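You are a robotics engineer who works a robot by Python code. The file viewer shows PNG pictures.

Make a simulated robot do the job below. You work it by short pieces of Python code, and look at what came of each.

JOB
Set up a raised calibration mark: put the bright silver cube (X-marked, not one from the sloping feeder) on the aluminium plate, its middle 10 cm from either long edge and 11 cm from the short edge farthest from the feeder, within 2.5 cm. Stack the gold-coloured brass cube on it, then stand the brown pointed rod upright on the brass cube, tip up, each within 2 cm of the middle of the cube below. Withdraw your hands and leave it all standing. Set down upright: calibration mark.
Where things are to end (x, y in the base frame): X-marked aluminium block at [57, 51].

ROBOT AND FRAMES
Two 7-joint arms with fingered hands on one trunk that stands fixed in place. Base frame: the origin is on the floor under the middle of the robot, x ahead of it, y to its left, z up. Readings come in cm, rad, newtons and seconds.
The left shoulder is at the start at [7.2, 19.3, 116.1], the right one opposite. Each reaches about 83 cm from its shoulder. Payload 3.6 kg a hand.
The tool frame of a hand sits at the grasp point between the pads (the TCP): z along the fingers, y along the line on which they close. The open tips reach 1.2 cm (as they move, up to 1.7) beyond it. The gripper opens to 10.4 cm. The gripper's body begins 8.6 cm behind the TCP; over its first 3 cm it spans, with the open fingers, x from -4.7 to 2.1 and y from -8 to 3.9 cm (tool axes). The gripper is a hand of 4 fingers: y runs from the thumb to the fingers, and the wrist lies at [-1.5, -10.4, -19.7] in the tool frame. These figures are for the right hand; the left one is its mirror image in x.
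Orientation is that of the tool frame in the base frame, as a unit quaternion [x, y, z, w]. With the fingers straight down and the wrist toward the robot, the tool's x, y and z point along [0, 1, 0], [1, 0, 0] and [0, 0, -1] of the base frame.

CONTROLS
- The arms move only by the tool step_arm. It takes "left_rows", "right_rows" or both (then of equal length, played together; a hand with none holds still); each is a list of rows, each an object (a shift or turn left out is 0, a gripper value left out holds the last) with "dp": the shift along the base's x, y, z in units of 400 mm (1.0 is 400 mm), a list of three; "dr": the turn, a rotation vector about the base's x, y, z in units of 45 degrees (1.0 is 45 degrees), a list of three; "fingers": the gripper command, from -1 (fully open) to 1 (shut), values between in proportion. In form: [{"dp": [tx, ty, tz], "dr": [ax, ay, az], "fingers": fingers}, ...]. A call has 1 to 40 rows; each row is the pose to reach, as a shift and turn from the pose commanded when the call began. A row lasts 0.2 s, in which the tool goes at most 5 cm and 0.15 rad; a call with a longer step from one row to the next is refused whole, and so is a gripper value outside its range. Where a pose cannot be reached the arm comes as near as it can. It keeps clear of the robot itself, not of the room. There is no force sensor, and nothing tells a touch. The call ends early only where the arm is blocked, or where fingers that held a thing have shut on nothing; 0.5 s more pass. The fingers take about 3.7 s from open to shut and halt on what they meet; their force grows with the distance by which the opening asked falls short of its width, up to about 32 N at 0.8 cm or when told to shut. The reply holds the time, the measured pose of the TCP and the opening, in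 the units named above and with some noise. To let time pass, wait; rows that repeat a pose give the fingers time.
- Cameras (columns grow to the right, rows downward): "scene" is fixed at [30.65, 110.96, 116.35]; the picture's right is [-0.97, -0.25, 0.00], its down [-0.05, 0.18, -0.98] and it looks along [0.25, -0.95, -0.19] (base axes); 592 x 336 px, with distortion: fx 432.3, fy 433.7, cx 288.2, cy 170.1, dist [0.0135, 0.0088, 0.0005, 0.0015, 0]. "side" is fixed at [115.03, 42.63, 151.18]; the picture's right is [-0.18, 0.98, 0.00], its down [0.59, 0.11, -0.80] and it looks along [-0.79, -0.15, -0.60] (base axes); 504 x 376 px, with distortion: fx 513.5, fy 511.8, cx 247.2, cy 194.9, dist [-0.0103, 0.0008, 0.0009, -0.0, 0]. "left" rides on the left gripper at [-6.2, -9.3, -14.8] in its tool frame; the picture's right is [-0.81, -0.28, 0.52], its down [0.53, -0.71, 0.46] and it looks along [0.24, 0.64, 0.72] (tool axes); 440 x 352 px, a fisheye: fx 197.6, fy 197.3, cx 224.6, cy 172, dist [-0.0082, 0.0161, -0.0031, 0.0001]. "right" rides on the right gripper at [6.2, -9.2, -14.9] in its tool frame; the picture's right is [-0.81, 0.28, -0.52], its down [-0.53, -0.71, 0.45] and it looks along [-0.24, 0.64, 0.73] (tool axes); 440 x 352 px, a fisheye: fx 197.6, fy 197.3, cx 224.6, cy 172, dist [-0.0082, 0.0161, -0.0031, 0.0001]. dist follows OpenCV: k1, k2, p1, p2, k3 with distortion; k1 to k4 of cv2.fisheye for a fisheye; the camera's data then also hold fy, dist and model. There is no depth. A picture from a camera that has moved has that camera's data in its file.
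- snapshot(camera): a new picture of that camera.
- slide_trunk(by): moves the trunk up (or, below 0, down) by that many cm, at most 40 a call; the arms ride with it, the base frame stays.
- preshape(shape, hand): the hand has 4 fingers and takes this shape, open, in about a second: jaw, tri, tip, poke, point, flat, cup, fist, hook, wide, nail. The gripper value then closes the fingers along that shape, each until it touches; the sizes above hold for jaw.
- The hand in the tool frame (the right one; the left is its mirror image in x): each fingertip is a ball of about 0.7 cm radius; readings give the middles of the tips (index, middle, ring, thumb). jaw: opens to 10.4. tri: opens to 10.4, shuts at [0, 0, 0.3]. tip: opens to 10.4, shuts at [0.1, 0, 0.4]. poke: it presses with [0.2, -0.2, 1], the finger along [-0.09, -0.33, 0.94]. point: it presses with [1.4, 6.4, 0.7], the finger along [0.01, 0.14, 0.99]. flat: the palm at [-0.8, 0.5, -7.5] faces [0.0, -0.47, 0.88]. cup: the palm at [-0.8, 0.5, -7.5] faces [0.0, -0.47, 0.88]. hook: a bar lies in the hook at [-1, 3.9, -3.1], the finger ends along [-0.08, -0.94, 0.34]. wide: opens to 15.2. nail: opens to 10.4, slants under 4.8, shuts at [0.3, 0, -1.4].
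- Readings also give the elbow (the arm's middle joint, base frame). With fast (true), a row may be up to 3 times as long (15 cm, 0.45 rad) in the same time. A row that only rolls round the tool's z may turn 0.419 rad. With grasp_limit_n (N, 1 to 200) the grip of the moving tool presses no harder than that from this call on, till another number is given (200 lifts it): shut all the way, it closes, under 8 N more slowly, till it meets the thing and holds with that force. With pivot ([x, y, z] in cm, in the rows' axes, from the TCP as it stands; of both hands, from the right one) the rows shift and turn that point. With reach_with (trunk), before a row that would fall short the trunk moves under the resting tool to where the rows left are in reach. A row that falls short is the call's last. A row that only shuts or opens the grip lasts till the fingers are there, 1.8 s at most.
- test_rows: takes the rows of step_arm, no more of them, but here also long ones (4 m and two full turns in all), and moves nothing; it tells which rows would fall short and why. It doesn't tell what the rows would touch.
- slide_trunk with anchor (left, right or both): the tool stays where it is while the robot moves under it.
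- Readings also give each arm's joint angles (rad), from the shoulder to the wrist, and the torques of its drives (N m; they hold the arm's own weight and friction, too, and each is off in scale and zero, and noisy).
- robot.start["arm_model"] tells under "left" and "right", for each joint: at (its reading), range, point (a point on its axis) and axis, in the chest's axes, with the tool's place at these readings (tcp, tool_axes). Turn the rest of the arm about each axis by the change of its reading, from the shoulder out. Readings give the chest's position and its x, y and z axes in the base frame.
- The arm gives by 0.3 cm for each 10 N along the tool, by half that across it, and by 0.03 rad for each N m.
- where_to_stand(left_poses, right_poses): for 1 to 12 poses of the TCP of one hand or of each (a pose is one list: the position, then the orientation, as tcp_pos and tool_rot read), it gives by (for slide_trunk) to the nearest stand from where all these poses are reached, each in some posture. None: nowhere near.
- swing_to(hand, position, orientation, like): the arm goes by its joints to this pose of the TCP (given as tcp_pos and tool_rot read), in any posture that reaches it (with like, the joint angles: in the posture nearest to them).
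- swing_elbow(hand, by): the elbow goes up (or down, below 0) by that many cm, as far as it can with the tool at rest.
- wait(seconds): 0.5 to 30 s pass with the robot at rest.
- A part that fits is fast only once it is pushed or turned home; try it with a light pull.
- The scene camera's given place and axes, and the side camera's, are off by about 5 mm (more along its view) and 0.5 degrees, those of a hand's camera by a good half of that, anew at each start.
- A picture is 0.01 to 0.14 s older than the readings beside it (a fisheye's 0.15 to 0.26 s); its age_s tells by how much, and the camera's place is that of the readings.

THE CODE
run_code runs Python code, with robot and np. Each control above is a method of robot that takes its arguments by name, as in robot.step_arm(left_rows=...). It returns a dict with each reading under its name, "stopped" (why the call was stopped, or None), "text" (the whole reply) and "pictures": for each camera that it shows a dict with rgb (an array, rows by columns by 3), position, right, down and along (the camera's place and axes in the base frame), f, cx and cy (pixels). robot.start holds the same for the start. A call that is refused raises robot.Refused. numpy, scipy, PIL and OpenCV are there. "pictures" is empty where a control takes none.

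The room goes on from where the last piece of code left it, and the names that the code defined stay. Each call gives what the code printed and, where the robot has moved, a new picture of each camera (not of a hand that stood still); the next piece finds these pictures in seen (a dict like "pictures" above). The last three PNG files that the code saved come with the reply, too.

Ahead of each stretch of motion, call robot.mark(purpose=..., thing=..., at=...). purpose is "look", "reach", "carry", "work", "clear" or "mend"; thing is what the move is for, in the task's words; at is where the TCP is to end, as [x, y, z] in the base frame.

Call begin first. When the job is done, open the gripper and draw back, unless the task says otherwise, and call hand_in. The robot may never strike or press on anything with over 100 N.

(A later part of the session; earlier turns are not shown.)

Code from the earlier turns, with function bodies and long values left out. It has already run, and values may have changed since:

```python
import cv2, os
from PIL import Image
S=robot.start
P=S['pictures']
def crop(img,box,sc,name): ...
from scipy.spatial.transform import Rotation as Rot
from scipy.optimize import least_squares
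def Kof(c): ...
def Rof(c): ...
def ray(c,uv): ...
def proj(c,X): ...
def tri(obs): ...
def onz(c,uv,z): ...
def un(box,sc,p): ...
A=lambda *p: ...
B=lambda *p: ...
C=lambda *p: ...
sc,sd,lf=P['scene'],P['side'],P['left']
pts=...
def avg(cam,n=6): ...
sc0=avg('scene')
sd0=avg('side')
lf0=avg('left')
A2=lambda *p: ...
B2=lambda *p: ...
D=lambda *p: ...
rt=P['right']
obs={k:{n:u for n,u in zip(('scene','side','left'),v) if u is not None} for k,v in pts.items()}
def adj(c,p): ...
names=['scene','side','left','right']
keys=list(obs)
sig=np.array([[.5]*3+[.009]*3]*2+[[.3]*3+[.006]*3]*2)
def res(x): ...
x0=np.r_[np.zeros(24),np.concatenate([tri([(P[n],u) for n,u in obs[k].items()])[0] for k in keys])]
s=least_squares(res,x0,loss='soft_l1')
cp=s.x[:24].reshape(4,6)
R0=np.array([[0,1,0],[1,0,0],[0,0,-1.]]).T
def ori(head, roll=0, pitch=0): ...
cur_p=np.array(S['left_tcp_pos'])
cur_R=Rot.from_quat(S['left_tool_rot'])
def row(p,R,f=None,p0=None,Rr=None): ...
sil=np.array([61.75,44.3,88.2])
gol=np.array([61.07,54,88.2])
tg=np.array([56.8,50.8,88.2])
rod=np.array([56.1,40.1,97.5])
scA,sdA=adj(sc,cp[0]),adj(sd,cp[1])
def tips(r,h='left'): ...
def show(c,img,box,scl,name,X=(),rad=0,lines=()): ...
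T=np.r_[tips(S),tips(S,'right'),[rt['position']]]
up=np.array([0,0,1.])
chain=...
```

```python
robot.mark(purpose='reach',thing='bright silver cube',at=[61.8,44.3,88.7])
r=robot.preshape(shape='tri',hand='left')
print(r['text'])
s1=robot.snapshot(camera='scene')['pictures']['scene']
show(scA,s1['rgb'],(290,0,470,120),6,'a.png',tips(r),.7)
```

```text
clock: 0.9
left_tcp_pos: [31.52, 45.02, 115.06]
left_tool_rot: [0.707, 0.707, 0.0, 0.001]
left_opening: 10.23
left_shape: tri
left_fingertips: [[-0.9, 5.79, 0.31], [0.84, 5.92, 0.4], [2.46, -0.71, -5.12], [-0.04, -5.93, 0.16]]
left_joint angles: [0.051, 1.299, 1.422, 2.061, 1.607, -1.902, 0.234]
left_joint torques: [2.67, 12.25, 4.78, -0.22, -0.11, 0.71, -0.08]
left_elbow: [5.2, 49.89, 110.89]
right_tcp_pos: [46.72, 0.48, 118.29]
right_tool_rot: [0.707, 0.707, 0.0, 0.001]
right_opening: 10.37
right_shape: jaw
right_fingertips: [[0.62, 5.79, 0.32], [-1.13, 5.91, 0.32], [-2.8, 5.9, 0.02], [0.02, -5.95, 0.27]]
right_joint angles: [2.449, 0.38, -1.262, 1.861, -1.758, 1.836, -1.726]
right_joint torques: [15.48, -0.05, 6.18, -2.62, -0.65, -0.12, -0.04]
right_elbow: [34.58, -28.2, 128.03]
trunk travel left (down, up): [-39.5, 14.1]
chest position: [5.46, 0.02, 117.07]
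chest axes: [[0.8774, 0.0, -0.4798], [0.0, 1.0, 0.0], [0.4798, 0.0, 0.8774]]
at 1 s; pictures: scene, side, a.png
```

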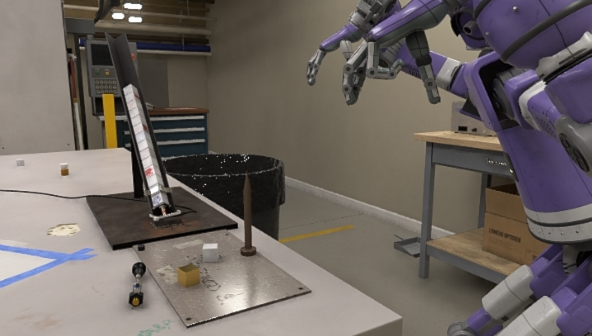

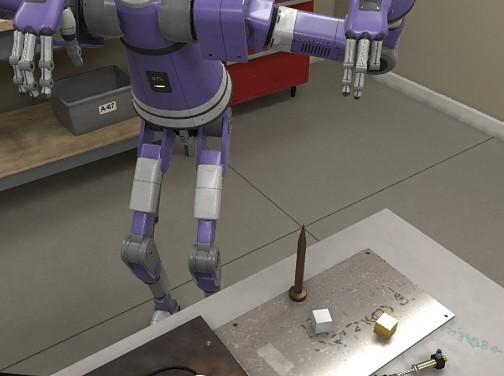

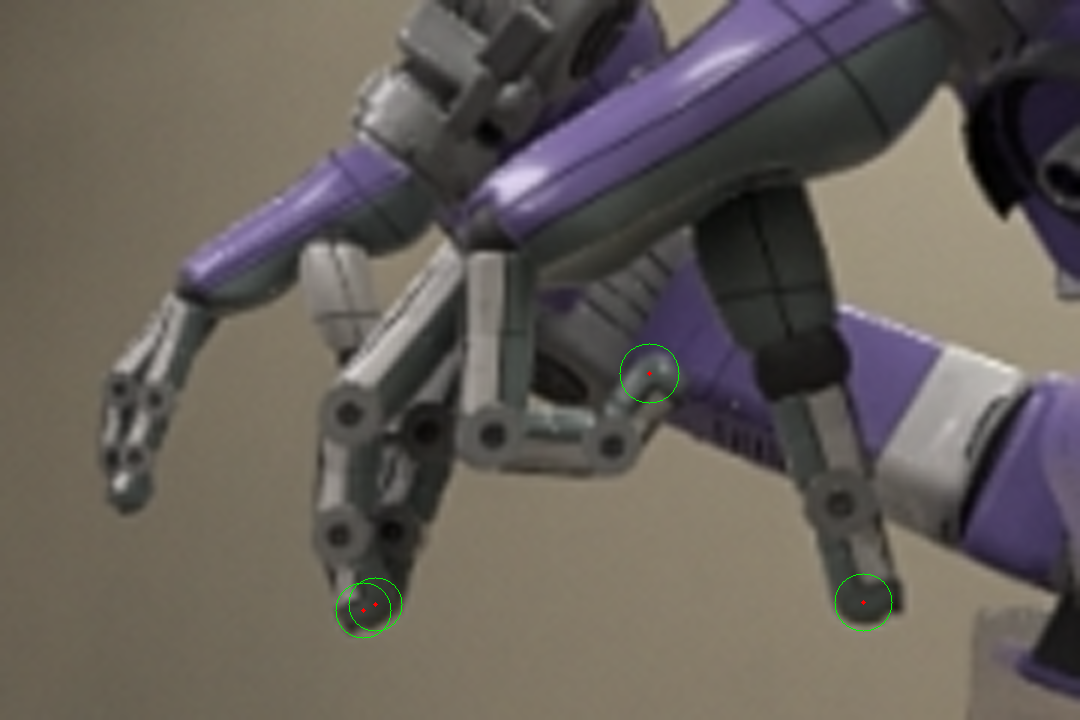

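```python
from scipy.spatial.transform import Slerp
from math import comb
def bez(ps,t):
    n=len(ps)-1;return sum(comb(n,i)*t**i*(1-t)**(n-i)*np.array(p,float) for i,p in enumerate(ps))
fo=lambda w:1-2*w/10.4
def path(ctrl,R1,n,rs=(0,1),p0=None,Ra=None):
    p0=cur_p if p0 is None else p0;Ra=cur_R if Ra is None else Ra
    sl=Slerp([0,1],Rot.concatenate([Ra,R1]));out=[]
    for i in range(1,n+1):
        u=i/n;t=u*u*(3-2*u)
        out.append((bez([p0]+list(ctrl),t),sl(float(np.clip((t-rs[0])/(rs[1]-rs[0]),0,1)))))
    return out
def handsph(w):
    h=w/2+.7
    s=[]
    def seg(a,b,r0,r1):
        for t in np.linspace(0,1,5): s.append(np.r_[np.array(a)*(1-t)+np.array(b)*t,r0*(1-t)+r1*t])
    seg([-.9,h,.35],[-1,h+1.5,-4],.7,.9);seg([-1,h+1.5,-4],[-1,3,-8],.9,1.1)
    seg([.85,h,.4],[1.1,h+2,-4],.7,.9);seg([1.1,h+2,-4],[1.4,3,-8],.9,1.1)
    seg([0,-h,.25],[-.7,-3.8,-5.5],.7,1.1);seg([-.7,-3.8,-5.5],[-.7,-3,-10],1.2,1.7)
    seg([2.7,0,-3.6],[3,3,-3.6],.8,.8);seg([3,3,-3.6],[3.6,3,-8],.8,1.1)
    seg([1.2,0,-10],[1.5,-10.4,-19.7],3.4,5)
    seg([-6.2,-9.3,-14.8],[-6.5,-10.3,-16],1.6,2.3);seg([-6,-8,-16],[-2,-6,-17],1.8,2)
    return np.array(s)
def clr(poses,w,base=(56.1,40.1,86.7),H=15.5,rr=.65):
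    s=handsph(w);o=[]
    for p,R in poses:
        X=p+R.apply(s[:,:3]);q=np.c_[np.full(len(X),base[0]),np.full(len(X),base[1]),np.clip(X[:,2],base[2],base[2]+H)]
        o.append((np.linalg.norm(X-q,axis=1)-s[:,3]-rr).min())
    return np.array(o)
def clrcube(poses,w,c,yaw):
    s=handsph(w);o=[]
    for p,R in poses:
        X=Rot.from_euler('z',-yaw,degrees=True).apply(p+R.apply(s[:,:3])-c)
        o.append((np.linalg.norm(np.maximum(abs(X)-1.25,0),axis=1)-s[:,3]).min())
    return np.array(o)
def go(poses,f=None,**kw):
    global cur_p,cur_R,last
    fs=f if isinstance(f,(list,np.ndarray)) else [f]*len(poses)
    last=robot.step_arm(left_rows=[row(p,R,ff) for (p,R),ff in zip(poses,fs)],**kw)
    cur_p,cur_R=np.array(poses[-1][0]),poses[-1][1]
    print('stopped',last['stopped'],'cmd',cur_p,'rot err',np.degrees((Rot.from_quat(last['left_tool_rot'])*cur_R.inv()).as_rotvec()))
    print('\n'.join(l for l in last['text'].split('\n') if not l.startswith('right')))
    return last
Rs=ori(20,28);zs=Rs.apply([0,0,1])
gs=np.array([61.75,44.32,86.7+1.5])-.35*zs
pre=gs-5.5*zs
pa=path([[50,56,114],gs-15*zs],Rs,16,rs=(0,.8))
print(gs,pre,clr(pa,5),clr([(gs,Rs)],5),clrcube(pa,5,np.array([61.07,54,87.95]),57))
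print(robot.test_rows(left_rows=[row(p,R) for p,R in pa+[(gs,Rs)]])['text'])
for h in(0,10,20,30,40,50):
    R=ori(h,28);p=np.array([56.5,50.5,88.2])-.35*R.apply([0,0,1])
    print(h,clr([(p,R)],4),clrcube([(p,R)],2.5,np.array([61.07,54,87.95]),57),clrcube([(p,R)],3.7,np.array([61.07,54,87.95]),57))
```

```text
[61.69 44.47 88.51] [60.81 46.9  93.37] [23.43 22.55 21.28 19.78 18.21 16.71 15.38 14.25 13.34 12.66 11.58 10.33  9.43  8.85  8.55  8.44] [2.77] [35.21 34.23 32.77 30.96 28.93 26.79 24.6  22.41 20.28 18.23 16.33 14.66 13.27 12.13 11.37 11.11]
every row is in reach
left fingertips at the last pose, as now bent (base frame): [[67.4, 45.7, 88.7], [67.0, 47.2, 87.7], [59.3, 48.7, 92.0], [56.2, 42.5, 88.4]]
0 [8.74] [0.29] [0.]
10 [8.88] [0.11] [-0.21]
20 [8.41] [0.11] [-0.31]
30 [7.95] [0.5] [0.07]
40 [7.51] [1.05] [0.6]
50 [6.16] [1.2] [0.62]
at 1 s; pictures: scene, side
```

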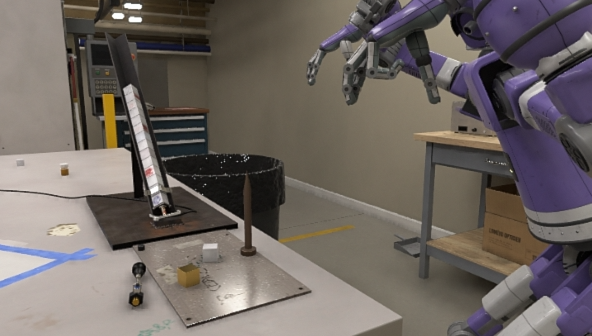

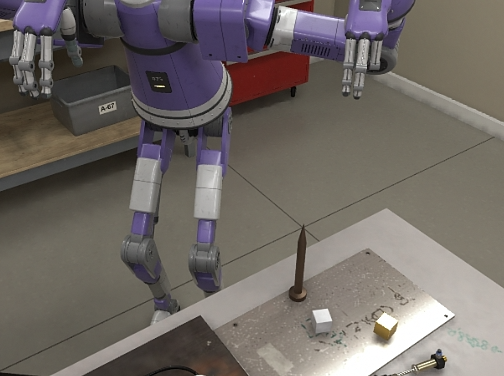

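```python
pre=gs-4.5*zs
pa=path([[46,54,114],gs-16*zs,pre],Rs,17,rs=(0,.75))
print(clr(pa,5).min(),max(np.linalg.norm(np.diff([p for p,_ in pa],axis=0),axis=1)))
t=robot.test_rows(left_rows=[row(p,R) for p,R in pa])['text'];print(t)
if t.startswith('every') and clr(pa,5).min()>3:
    robot.mark(purpose='reach',thing='bright silver cube',at=list(map(float,gs)))
    r=go(pa,fo(4.6))
    pc=r['pictures'];print(pc.keys())
def look(extra=(),lines=(),bs=(150,165,290,305),bd=(260,215,420,355),bl=(130,110,330,290)):
    global vs,vd,vl
    vs,vd,vl=avg('scene',4),avg('side',4),avg('left',4)
    T=list(tips(last)[[0,1,3]])
    show(scA,vs['rgb'],bs,7,'a.png',T,.7,lines)
    show(sdA,vd['rgb'],bd,7,'b.png',T,.7,lines)
    show(vl,vl['rgb'],bl,5,'c.png',T,.7,lines)
def cubelines(c,yaw,s=2.5):
    R=Rot.from_euler('z',yaw,degrees=True);q=[np.array(c)+R.apply([a*s/2,b*s/2,s/2]) for a,b in((1,1),(1,-1),(-1,-1),(-1,1))]
    return [(q[i],q[(i+1)%4]) for i in range(4)]+[(p,p-[0,0,s]) for p in q]
look(lines=cubelines([61.75,44.32,87.95],20)+cubelines([61.07,54,87.95],57))
```

```text
4.145385957637431 3.6399270057497812
every row is in reach
left fingertips at the last pose, as now bent (base frame): [[66.7, 47.7, 92.6], [66.3, 49.1, 91.7], [58.6, 50.7, 95.9], [55.4, 44.5, 92.3]]
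stopped None cmd [60.97 46.46 92.48] rot err [-0.12  0.25 -0.1 ]
clock: 4.8
left_tcp_pos: [61.05, 46.49, 92.5]
left_tool_rot: [0.557, 0.795, -0.141, 0.197]
left_opening: 4.48
left_shape: tri
left_fingertips: [[-0.88, 2.99, 0.39], [0.72, 3.02, 0.38], [2.41, -0.68, -5.49], [0.01, -3.17, 0.37]]
left_joint angles: [-0.789, 1.941, 0.894, 1.185, 2.285, -0.515, 0.106]
left_joint torques: [12.34, 4.04, 7.27, -1.8, 0.22, 0.73, -0.15]
left_elbow: [20.69, 47.33, 118.42]
left joints allow a turn about the tool's z of: [0.524, -1.571]
trunk travel left (down, up): [-39.5, 14.1]
chest position: [5.47, 0.02, 117.04]
chest axes: [[0.8772, 0.0, -0.4801], [0.0, 1.0, 0.0], [0.4801, 0.0, 0.8772]]
dict_keys([])
at 5 s; pictures: scene, left, side, a.png, b.png, c.png
```

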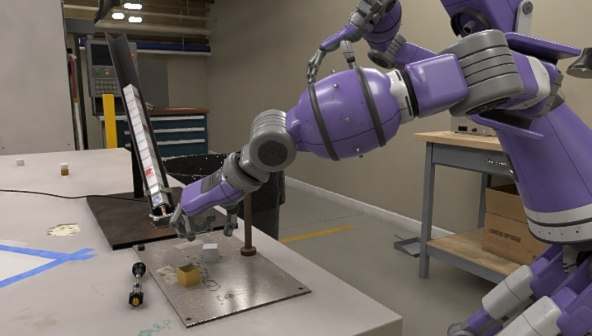

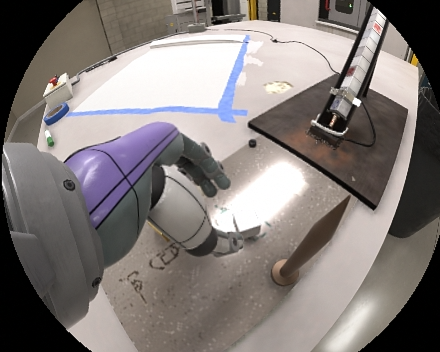

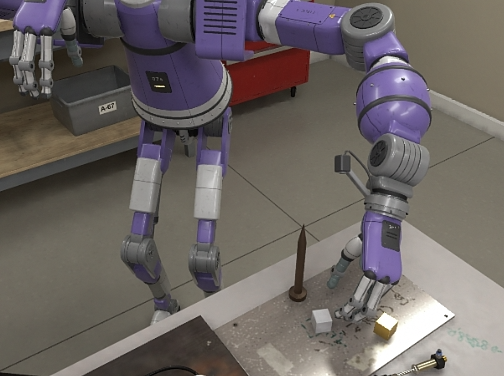

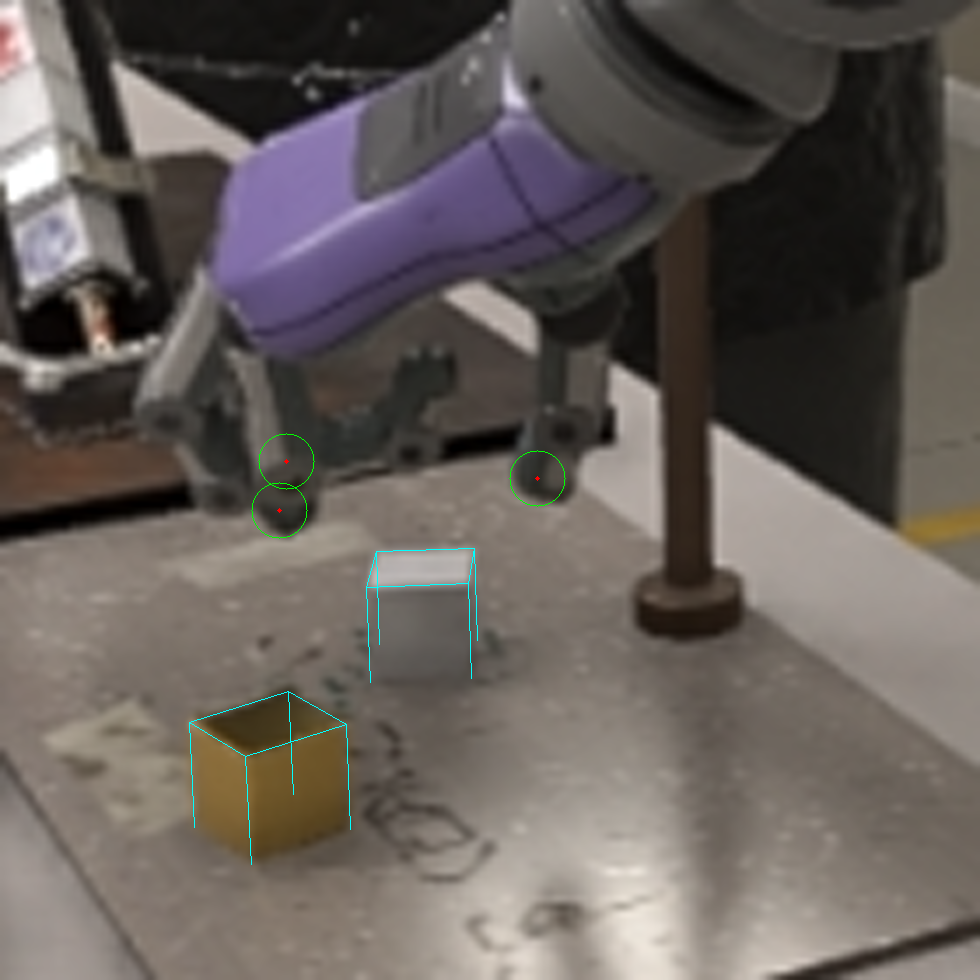

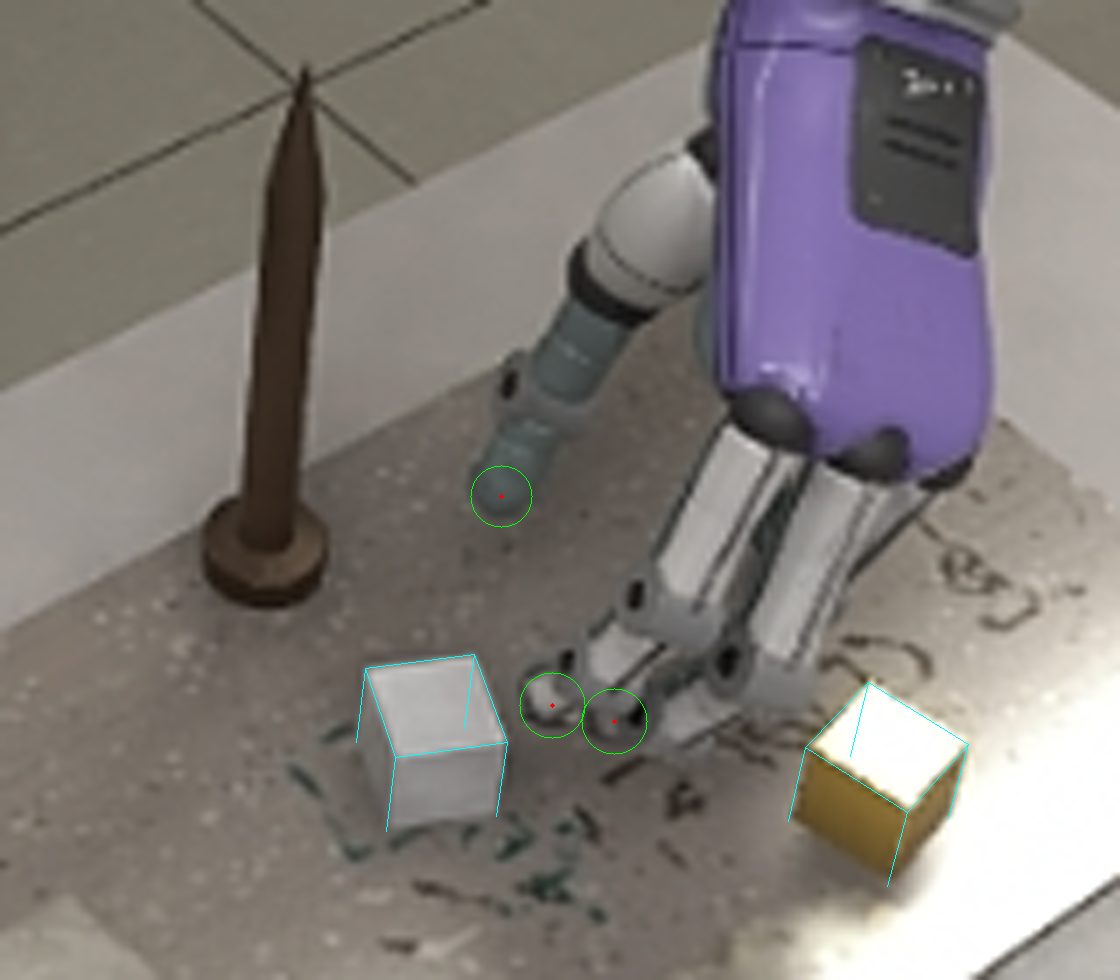

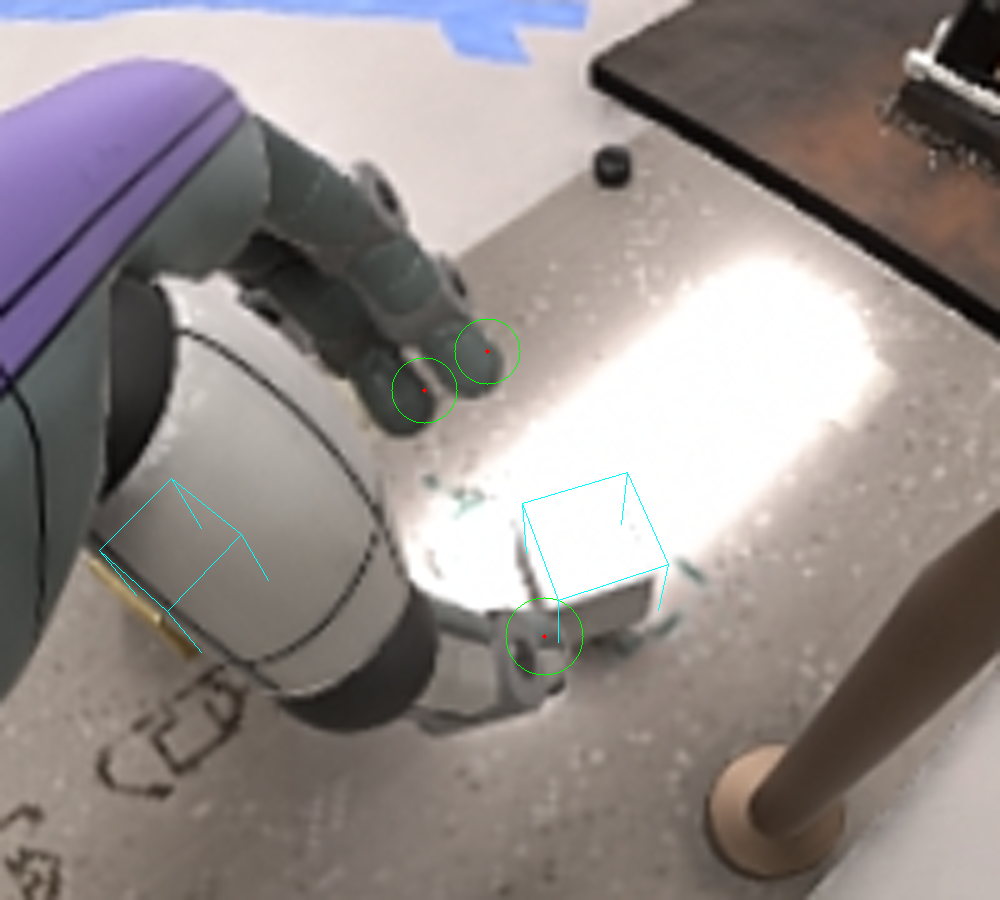

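```python
gs=np.array([61.75,44.34,86.75+1.5])-.38*zs
robot.mark(purpose='reach',thing='bright silver cube',at=list(map(float,gs)))
pa=path([gs],Rs,6)
r=go(pa+[pa[-1]],[fo(4.6)]*6+[1],grasp_limit_n=12)
look(lines=cubelines([61.75,44.32,87.95],20)+cubelines([61.07,54,87.95],57))
```

```text
stopped None cmd [61.69 44.51 88.59] rot err [-0.04  0.16 -0.14]
clock: 8.0
left_tcp_pos: [61.74, 44.62, 88.51]
left_tool_rot: [0.557, 0.794, -0.14, 0.197]
left_opening: 2.21
left_shape: tri
left_fingertips: [[-0.9, 1.77, 0.42], [0.88, 1.73, 0.47], [2.42, -0.68, -6.02], [0.0, -1.67, 0.32]]
left_joint angles: [-0.904, 1.99, 0.913, 1.182, 2.334, -0.41, 0.084]
left_joint torques: [12.08, 2.57, 6.99, -2.18, 0.21, 0.72, -0.13]
left_elbow: [21.8, 46.99, 117.04]
left joints allow a turn about the tool's z of: [0.349, -1.571]
trunk travel left (down, up): [-39.5, 14.1]
chest position: [5.47, 0.02, 117.04]
chest axes: [[0.8772, 0.0, -0.4801], [0.0, 1.0, 0.0], [0.4801, 0.0, 0.8772]]
at 8 s; pictures: scene, left, side, a.png, b.png, c.png
```

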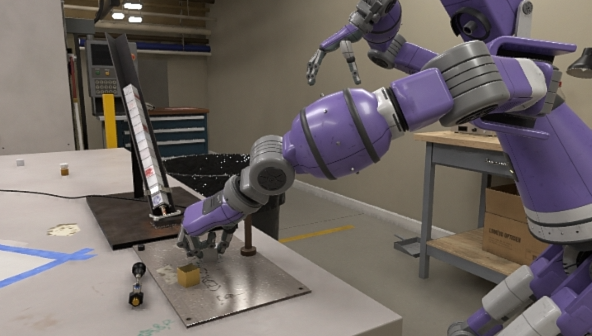

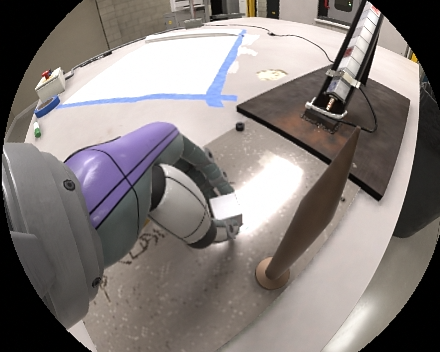

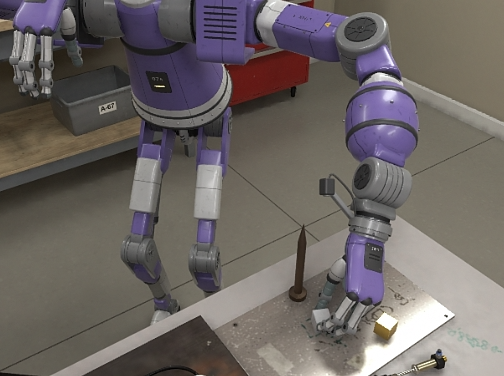

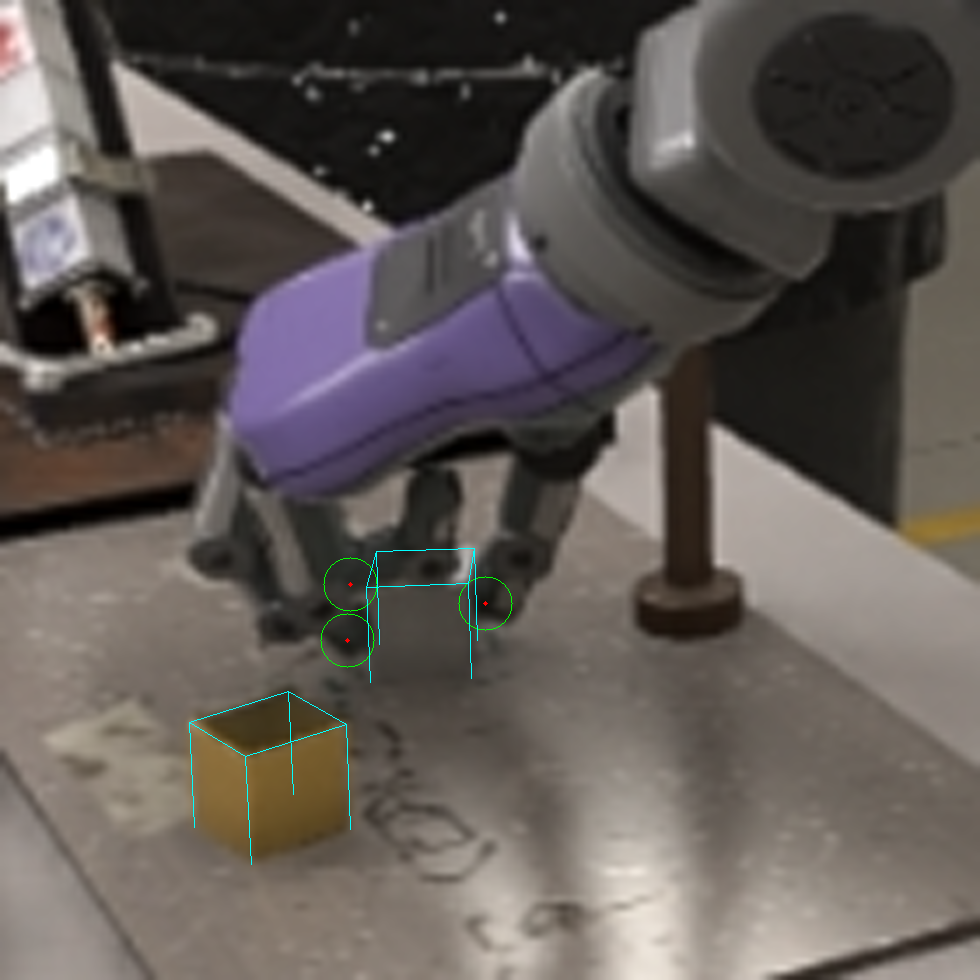

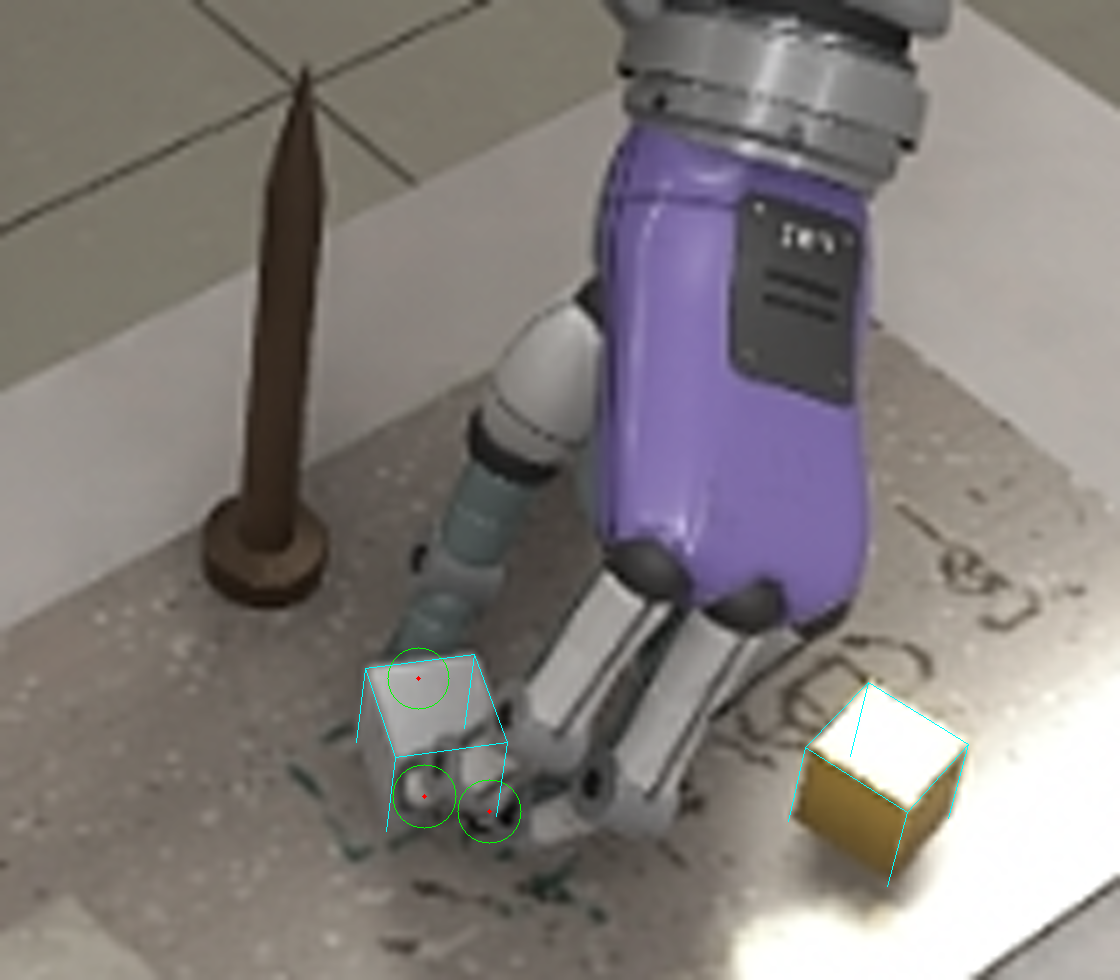

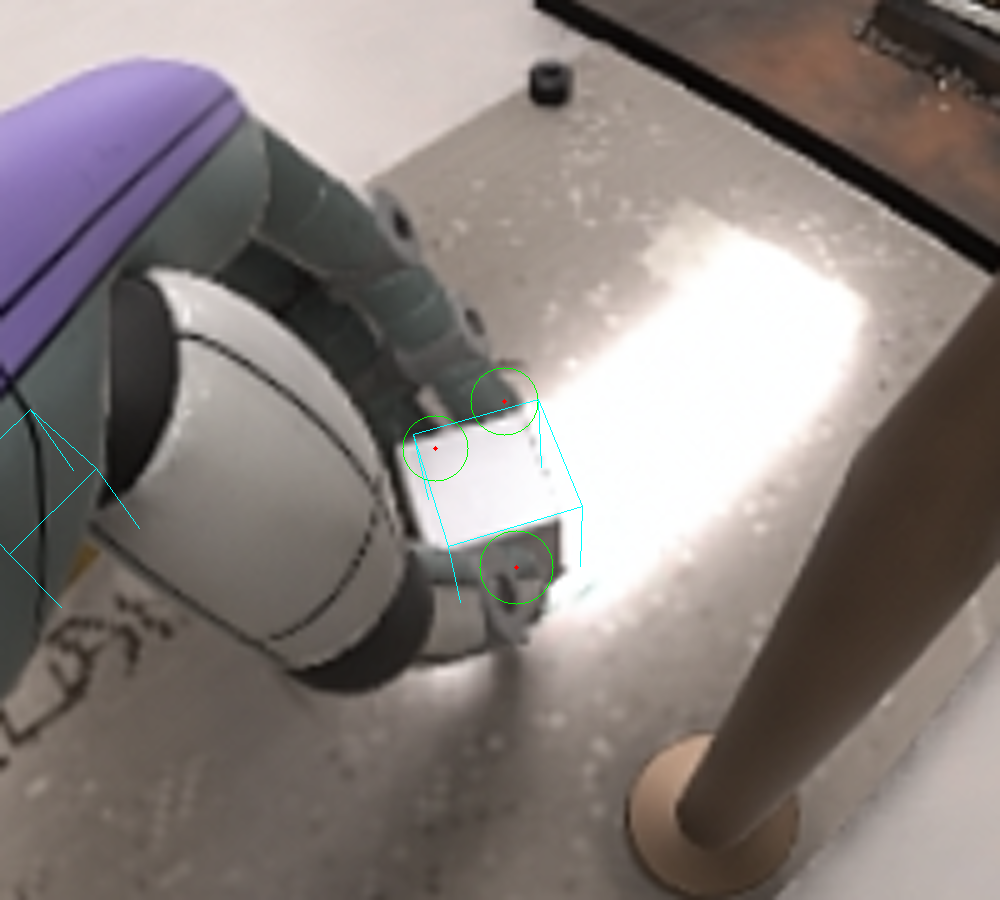

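```python
a7=lambda *p:un((150,165),7,p);b7=lambda *p:un((260,215),7,p)
Rm=Rot.from_quat(last['left_tool_rot']);pm=np.array(last['left_tcp_pos'])
for nm,a,b in[('mPIP',(213,548),(632,792)),('mDIP',(280,618),(535,820))]:
    X,e=tri([(scA,a7(*a)),(sdA,b7(*b))]);print(nm,Rm.inv().apply(X-pm),e)
def onx(c,uv,x):
    o,d=ray(c,uv);o=Rm.inv().apply(o-pm);d=Rm.inv().apply(d);return o+d*(x-o[0])/d[0]
print('iPIP',onx(sdA,b7(540,725),-.7),'iDIP',onx(sdA,b7(465,780),-.85),'rPIP',onx(scA,a7(312,607),3.8),'rDIP',onx(scA,a7(432,568),3.3),'tIP',onx(scA,a7(512,558),.5))
def handsph(w):
    h=w/2+.55
    s=[]
    def seg(a,b,r0,r1):
        for t in np.linspace(0,1,5): s.append(np.r_[np.array(a)*(1-t)+np.array(b)*t,r0*(1-t)+r1*t])
    seg([-.9,h,.4],[-.85,h+1.2,-.8],.65,.7);seg([-.85,h+1.2,-.8],[-.7,h+2.1,-3.4],.7,.85);seg([-.7,h+2.1,-3.4],[-.5,3,-8],.85,1.1)
    seg([.88,h,.45],[1,h+1.6,-.4],.65,.7);seg([1,h+1.6,-.4],[1.2,h+3.2,-2.9],.7,.85);seg([1.2,h+3.2,-2.9],[1.4,3,-8],.85,1.1)
    seg([0,-h,.3],[-.2,-h-.8,-1.8],.65,.8);seg([-.2,-h-.8,-1.8],[-.7,-3.8,-5.5],.8,1.1);seg([-.7,-3.8,-5.5],[-.7,-3,-10],1.2,1.7)
    seg([2.7,-.3,-4.3],[3.1,2.3,-3.5],.8,.85);seg([3.1,2.3,-3.5],[3.6,3,-8],.85,1.1);seg([2.7,-.3,-4.3],[2.4,-.7,-6],.7,.7)
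    seg([1.2,0,-10],[1.5,-10.4,-19.7],3.4,5)
    seg([-6.2,-9.3,-14.8],[-6.5,-10.3,-16],1.6,2.0);seg([-6,-8,-16],[-2,-6,-17],1.8,2)
    return np.array(s)
cin=Rs.inv().apply(np.array([61.75,44.32,88.0])-gs)
G=np.array([61.07,54,88.0])
for h in(20,40,45,50,57,62,68):
    R=ori(h,28);p=np.array([56.5,50.6,88.0])-R.apply(cin)
    print(h,clr([(p,R)],4),clrcube([(p,R)],2.5,G,57),clrcube([(p,R)],3.7,G,57),robot.test_rows(left_rows=[row(p+3*up,R),row(p,R)])['text'].split('\n')[0])
```

```text
mPIP [ 1.06  4.45 -3.45] [array([ 0.8, -0.6]), array([0.6, 1.1])]
mDIP [ 0.94  3.11 -0.7 ] [array([ 1. , -0.7]), array([0.7, 1.3])]
iPIP [-0.7  2.8 -3.3] iDIP [-0.85  2.34 -0.85] rPIP [ 3.8   1.94 -4.19] rDIP [ 3.3  -0.85 -4.82] tIP [ 0.5  -2.48 -1.9 ]
20 [8.59] [-0.65] [-0.74] every row is in reach
40 [7.75] [0.35] [0.07] every row is in reach
45 [7.01] [0.57] [0.04] every row is in reach
50 [6.26] [0.53] [0.] every row is in reach
57 [5.19] [0.59] [0.16] every row is in reach
62 [4.43] [0.72] [0.36] every row is in reach
68 [3.52] [0.94] [0.62] every row is in reach
at 8 s; pictures: scene, side
```

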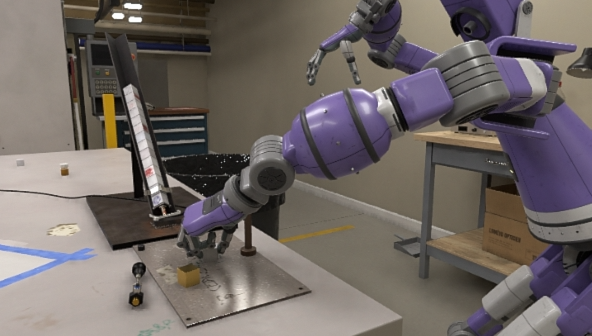

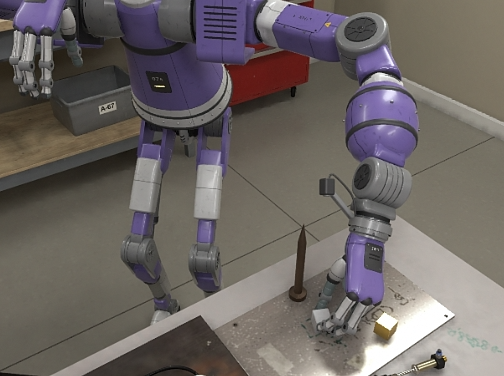

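```python
def handsph(w):
    h=w/2+.55
    s=[]
    def seg(a,b,r0,r1):
        for t in np.linspace(0,1,5): s.append(np.r_[np.array(a)*(1-t)+np.array(b)*t,r0*(1-t)+r1*t])
    seg([-.9,h,.4],[-.85,h+.8,-.9],.65,.7);seg([-.85,h+.8,-.9],[-.7,h+1.5,-3.4],.7,.85);seg([-.7,h+1.5,-3.4],[-.5,3,-8],.85,1.1)
    seg([.88,h,.45],[.95,h+1.35,-.65],.65,.7);seg([.95,h+1.35,-.65],[1.1,h+2.7,-3.4],.7,.85);seg([1.1,h+2.7,-3.4],[1.4,3,-8],.85,1.1)
    seg([0,-h,.3],[0,-h-.8,-1.8],.65,.8);seg([0,-h-.8,-1.8],[-.7,-3.8,-5.5],.8,1.1);seg([-.7,-3.8,-5.5],[-.7,-3,-10],1.2,1.7)
    seg([2.7,-.5,-4.5],[3.1,2.2,-3.7],.8,.85);seg([3.1,2.2,-3.7],[3.6,3,-8],.85,1.1);seg([2.7,-.5,-4.5],[2.4,-.7,-6],.7,.7)
    seg([1.2,0,-10],[1.5,-10.4,-19.7],3.4,5)
    seg([-6.2,-9.3,-14.8],[-6.5,-10.3,-16],1.6,2.0);seg([-6,-8,-16],[-2,-6,-17],1.8,2)
    return np.array(s)
Rp=ori(57,28);T1=np.array([56.45,50.5,88.0]);pp=T1-Rp.apply(cin)
pa=path([gs+[-.6,1.6,3.2],pp+[-.6,-.3,4.5],pp+[0,0,.5]],Rp,14,rs=(.15,.92))
print(pp,clr(pa,2.5),clrcube(pa,2.5,G,57),clrcube([(pp,Rp)],2.5,G,57),clrcube([(pp,Rp)],3.6,G,57))
print(robot.test_rows(left_rows=[row(p,R) for p,R in pa+[(pp,Rp)]])['text'])
```

```text
[56.29 50.61 88.59] [2.95 3.33 3.85 4.16 4.5  5.   5.54 6.14 6.71 6.51 6.02 5.61 5.44 5.36] [2.19 2.23 2.24 2.37 2.82 2.55 2.29 2.19 1.92 1.78 1.76 1.68 1.4  1.29] [1.08] [0.61]
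every row is in reach
left fingertips at the last pose, as now bent (base frame): [[58.1, 51.7, 88.7], [56.7, 52.6, 87.8], [51.6, 52.9, 92.8], [55.5, 49.2, 88.3]]
at 8 s; pictures: scene, side
```

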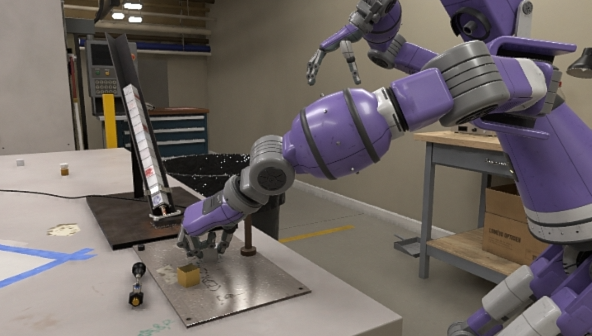

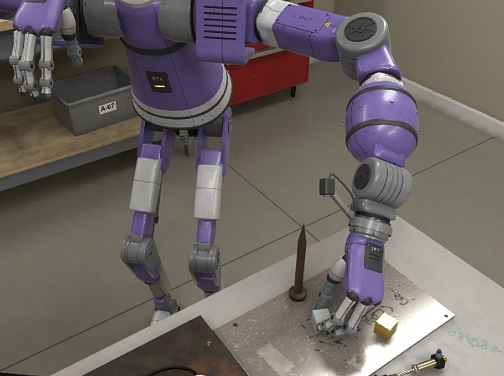

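```python
T1=np.array([56.55,50.6,88.0]);pp=T1-Rp.apply(cin)-[0,0,.05]
pa=path([gs+[-.5,1.3,3.4],pp+[-.4,-.2,4.5],pp],Rp,15,rs=(.15,.92))
robot.mark(purpose='carry',thing='bright silver cube',at=list(map(float,pp)))
r=go(pa)
look(lines=cubelines(T1,57)+cubelines(G,57))
```

```text
stopped None cmd [56.39 50.71 88.54] rot err [-0.09  0.27  0.03]
clock: 11.3
left_tcp_pos: [56.3, 50.79, 88.59]
left_tool_rot: [0.275, 0.931, -0.07, 0.23]
left_opening: 2.12
left_shape: tri
left_fingertips: [[-0.9, 1.77, 0.42], [0.94, 1.72, 0.38], [2.59, -0.42, -6.65], [-0.14, -1.76, 0.27]]
left_joint angles: [-0.405, 1.88, 0.353, 1.59, 0.834, -0.501, 2.047]
left_joint torques: [8.97, 8.94, 6.65, -2.14, -0.32, 0.27, -0.21]
left_elbow: [17.14, 48.56, 120.43]
left joints allow a turn about the tool's z of: [1.745, -1.745]
trunk travel left (down, up): [-39.5, 14.1]
chest position: [5.45, 0.13, 117.01]
chest axes: [[0.877, 0.0, -0.4805], [0.0, 1.0, 0.0], [0.4805, 0.0, 0.877]]
at 11 s; pictures: scene, left, side, a.png, b.png, c.png
```

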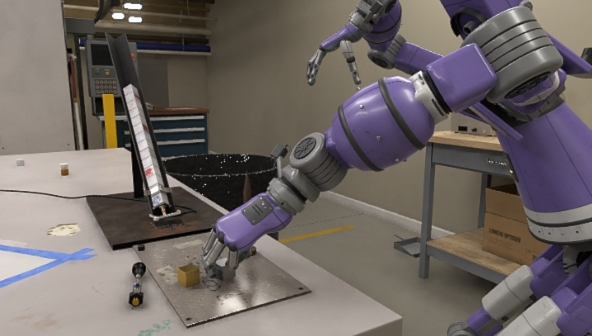

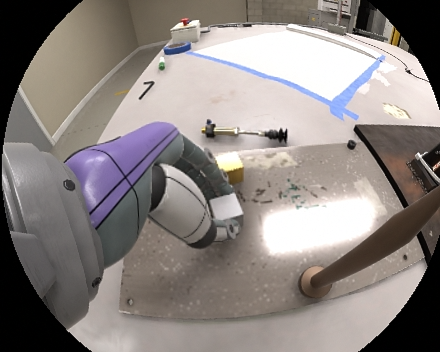

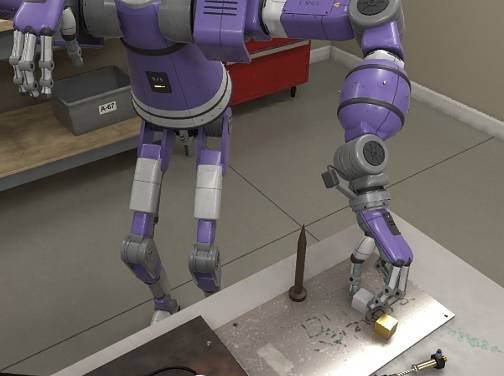

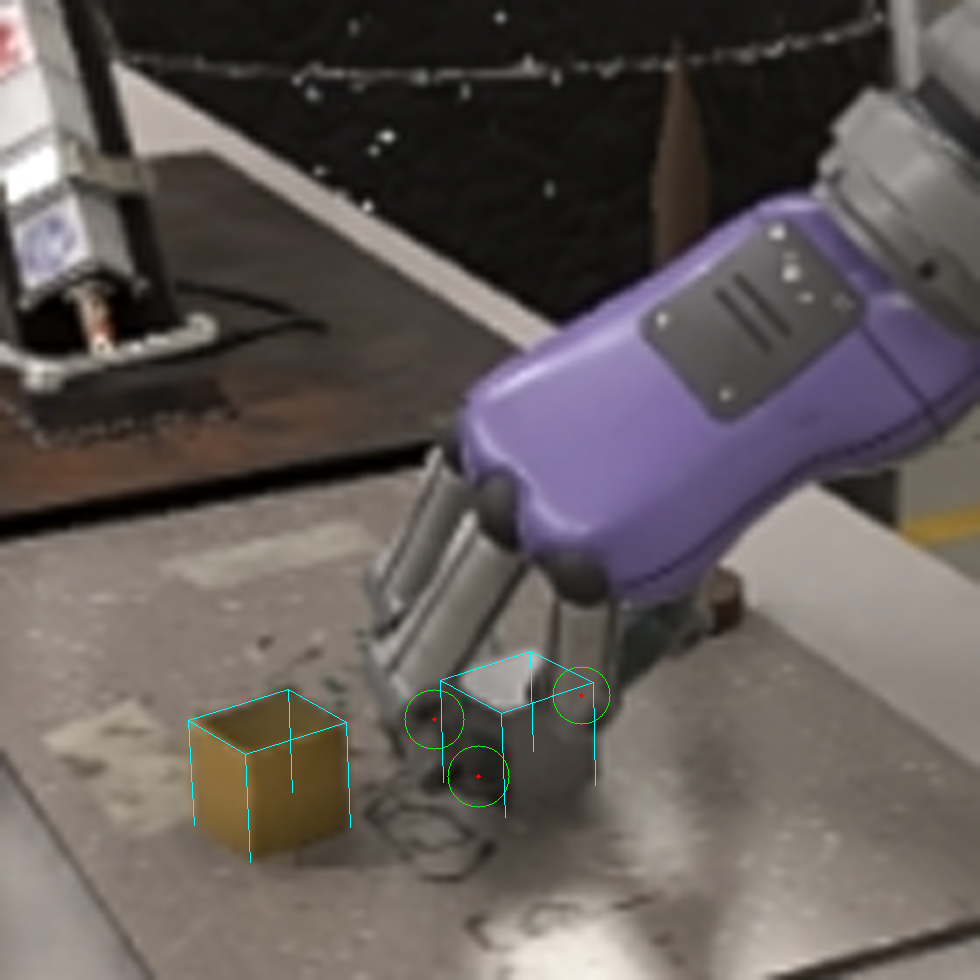

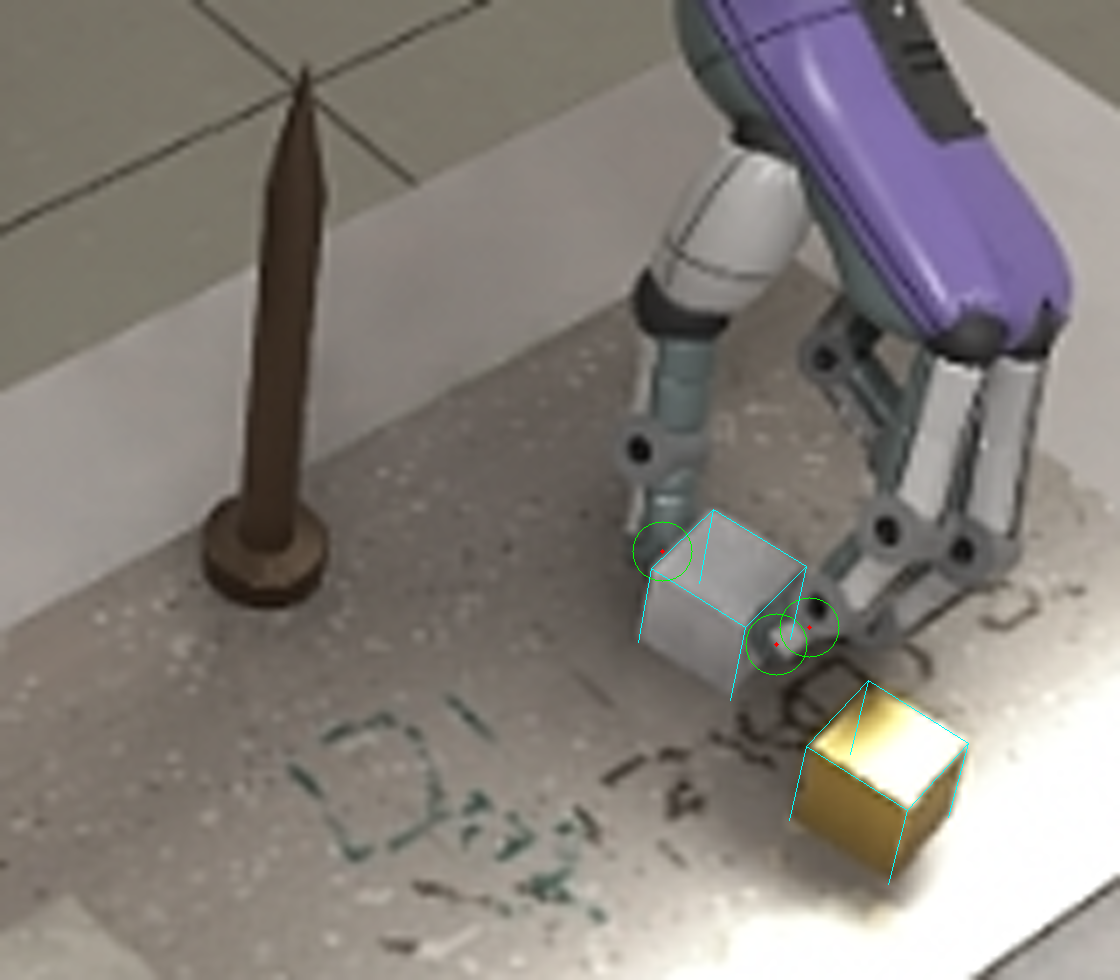

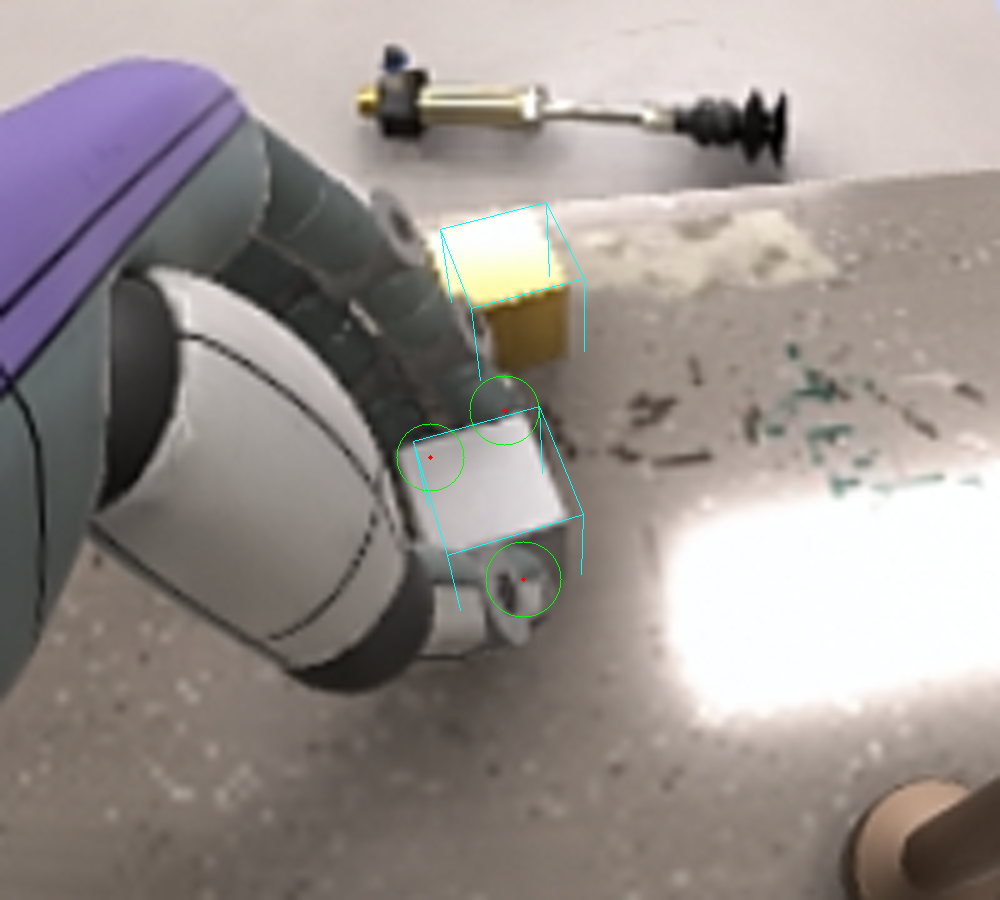

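```python
gg=G-Rp.apply(cin);zp=Rp.apply([0,0,1]);yp=Rp.apply([0,1,0])
preg=gg+[0,0,2.6]+.15*yp
pa=path([pp+[0,0,5.5],preg+[0,0,3],preg],Rp,10)
print(gg,clr(pa,3.8),clrcube(pa,3.8,G,57),clrcube(pa,3.8,T1,57))
pb=path([gg+.15*yp],Rp,5,p0=preg)
print(clr(pb,3.8),clrcube(pb,3.8,G,57),clrcube(pb,3.8,T1,57))
print(robot.test_rows(left_rows=[row(p,R) for p,R in pa+pb])['text'])
```

```text
[60.91 54.11 88.59] [5.29 5.7  6.27 6.82 7.2  7.35 7.27 7.   6.67 6.52] [0.56 1.05 1.38 1.9  2.38 2.38 2.05 1.64 1.27 1.11] [0.53 0.52 1.28 2.29 2.88 2.93 2.72 2.38 2.02 1.86]
[6.36 5.97 5.52 5.18 5.06] [0.95 0.64 0.39 0.39 0.39] [1.69 1.34 0.93 0.62 0.5 ]
every row is in reach
left fingertips at the last pose, as now bent (base frame): [[62.8, 55.3, 88.7], [61.4, 56.1, 87.8], [56.2, 57.0, 93.2], [60.2, 52.7, 88.4]]
at 11 s; pictures: scene, side
```

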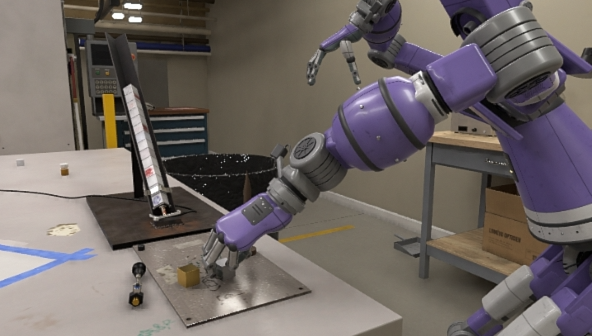

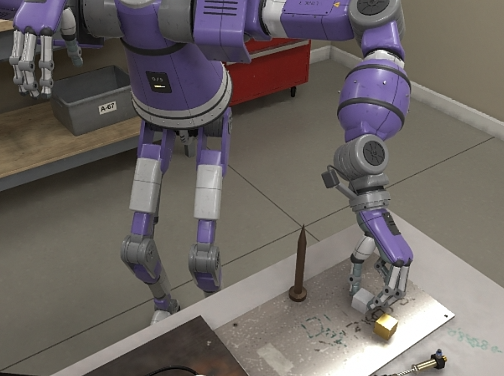

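```python
robot.mark(purpose='clear',thing='bright silver cube',at=list(map(float,pp)))
r=go([(pp,Rp)],fo(3.8))
if r['left_opening']>3.3:
    robot.mark(purpose='reach',thing='gold-coloured brass cube',at=list(map(float,gg)))
    r=go(pa,fo(3.8))
look(lines=cubelines(T1,57)+cubelines(G,57))
```

```text
stopped None cmd [56.39 50.71 88.54] rot err [-0.06  0.26 -0.07]
clock: 12.6
left_tcp_pos: [56.28, 50.8, 88.56]
left_tool_rot: [0.276, 0.931, -0.07, 0.23]
left_opening: 3.73
left_shape: tri
left_fingertips: [[-0.89, 2.55, 0.47], [0.9, 2.66, 0.37], [2.54, -0.76, -5.74], [-0.02, -2.72, 0.34]]
left_joint angles: [-0.405, 1.88, 0.353, 1.59, 0.834, -0.501, 2.047]
left_joint torques: [9.71, 9.25, 6.89, -2.27, -0.3, 0.27, -0.12]
left_elbow: [17.14, 48.56, 120.43]
left joints allow a turn about the tool's z of: [1.745, -1.745]
trunk travel left (down, up): [-39.5, 14.1]
chest position: [5.45, 0.13, 117.01]
chest axes: [[0.8769, 0.0, -0.4806], [0.0, 1.0, 0.0], [0.4806, 0.0, 0.8769]]
stopped None cmd [60.99 54.24 91.19] rot err [-0.1   0.13 -0.1 ]
clock: 15.0
left_tcp_pos: [60.82, 54.2, 91.19]
left_tool_rot: [0.276, 0.93, -0.07, 0.231]
left_opening: 3.74
left_shape: tri
left_fingertips: [[-0.89, 2.55, 0.47], [0.9, 2.66, 0.37], [2.5, -0.7, -5.59], [-0.02, -2.72, 0.34]]
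left_joint angles: [-0.496, 2.061, 0.344, 1.297, 1.318, -0.34, 1.705]
left_joint torques: [12.1, 6.97, 5.7, -3.26, -0.27, 0.46, -0.05]
left_elbow: [21.7, 46.43, 122.03]
left joints allow a turn about the tool's z of: [1.396, -1.222]
trunk travel left (down, up): [-39.5, 14.1]
chest position: [5.46, 0.13, 117.01]
chest axes: [[0.8769, 0.0, -0.4806], [0.0, 1.0, 0.0], [0.4806, 0.0, 0.8769]]
at 15 s; pictures: scene, left, side, a.png, b.png, c.png
```

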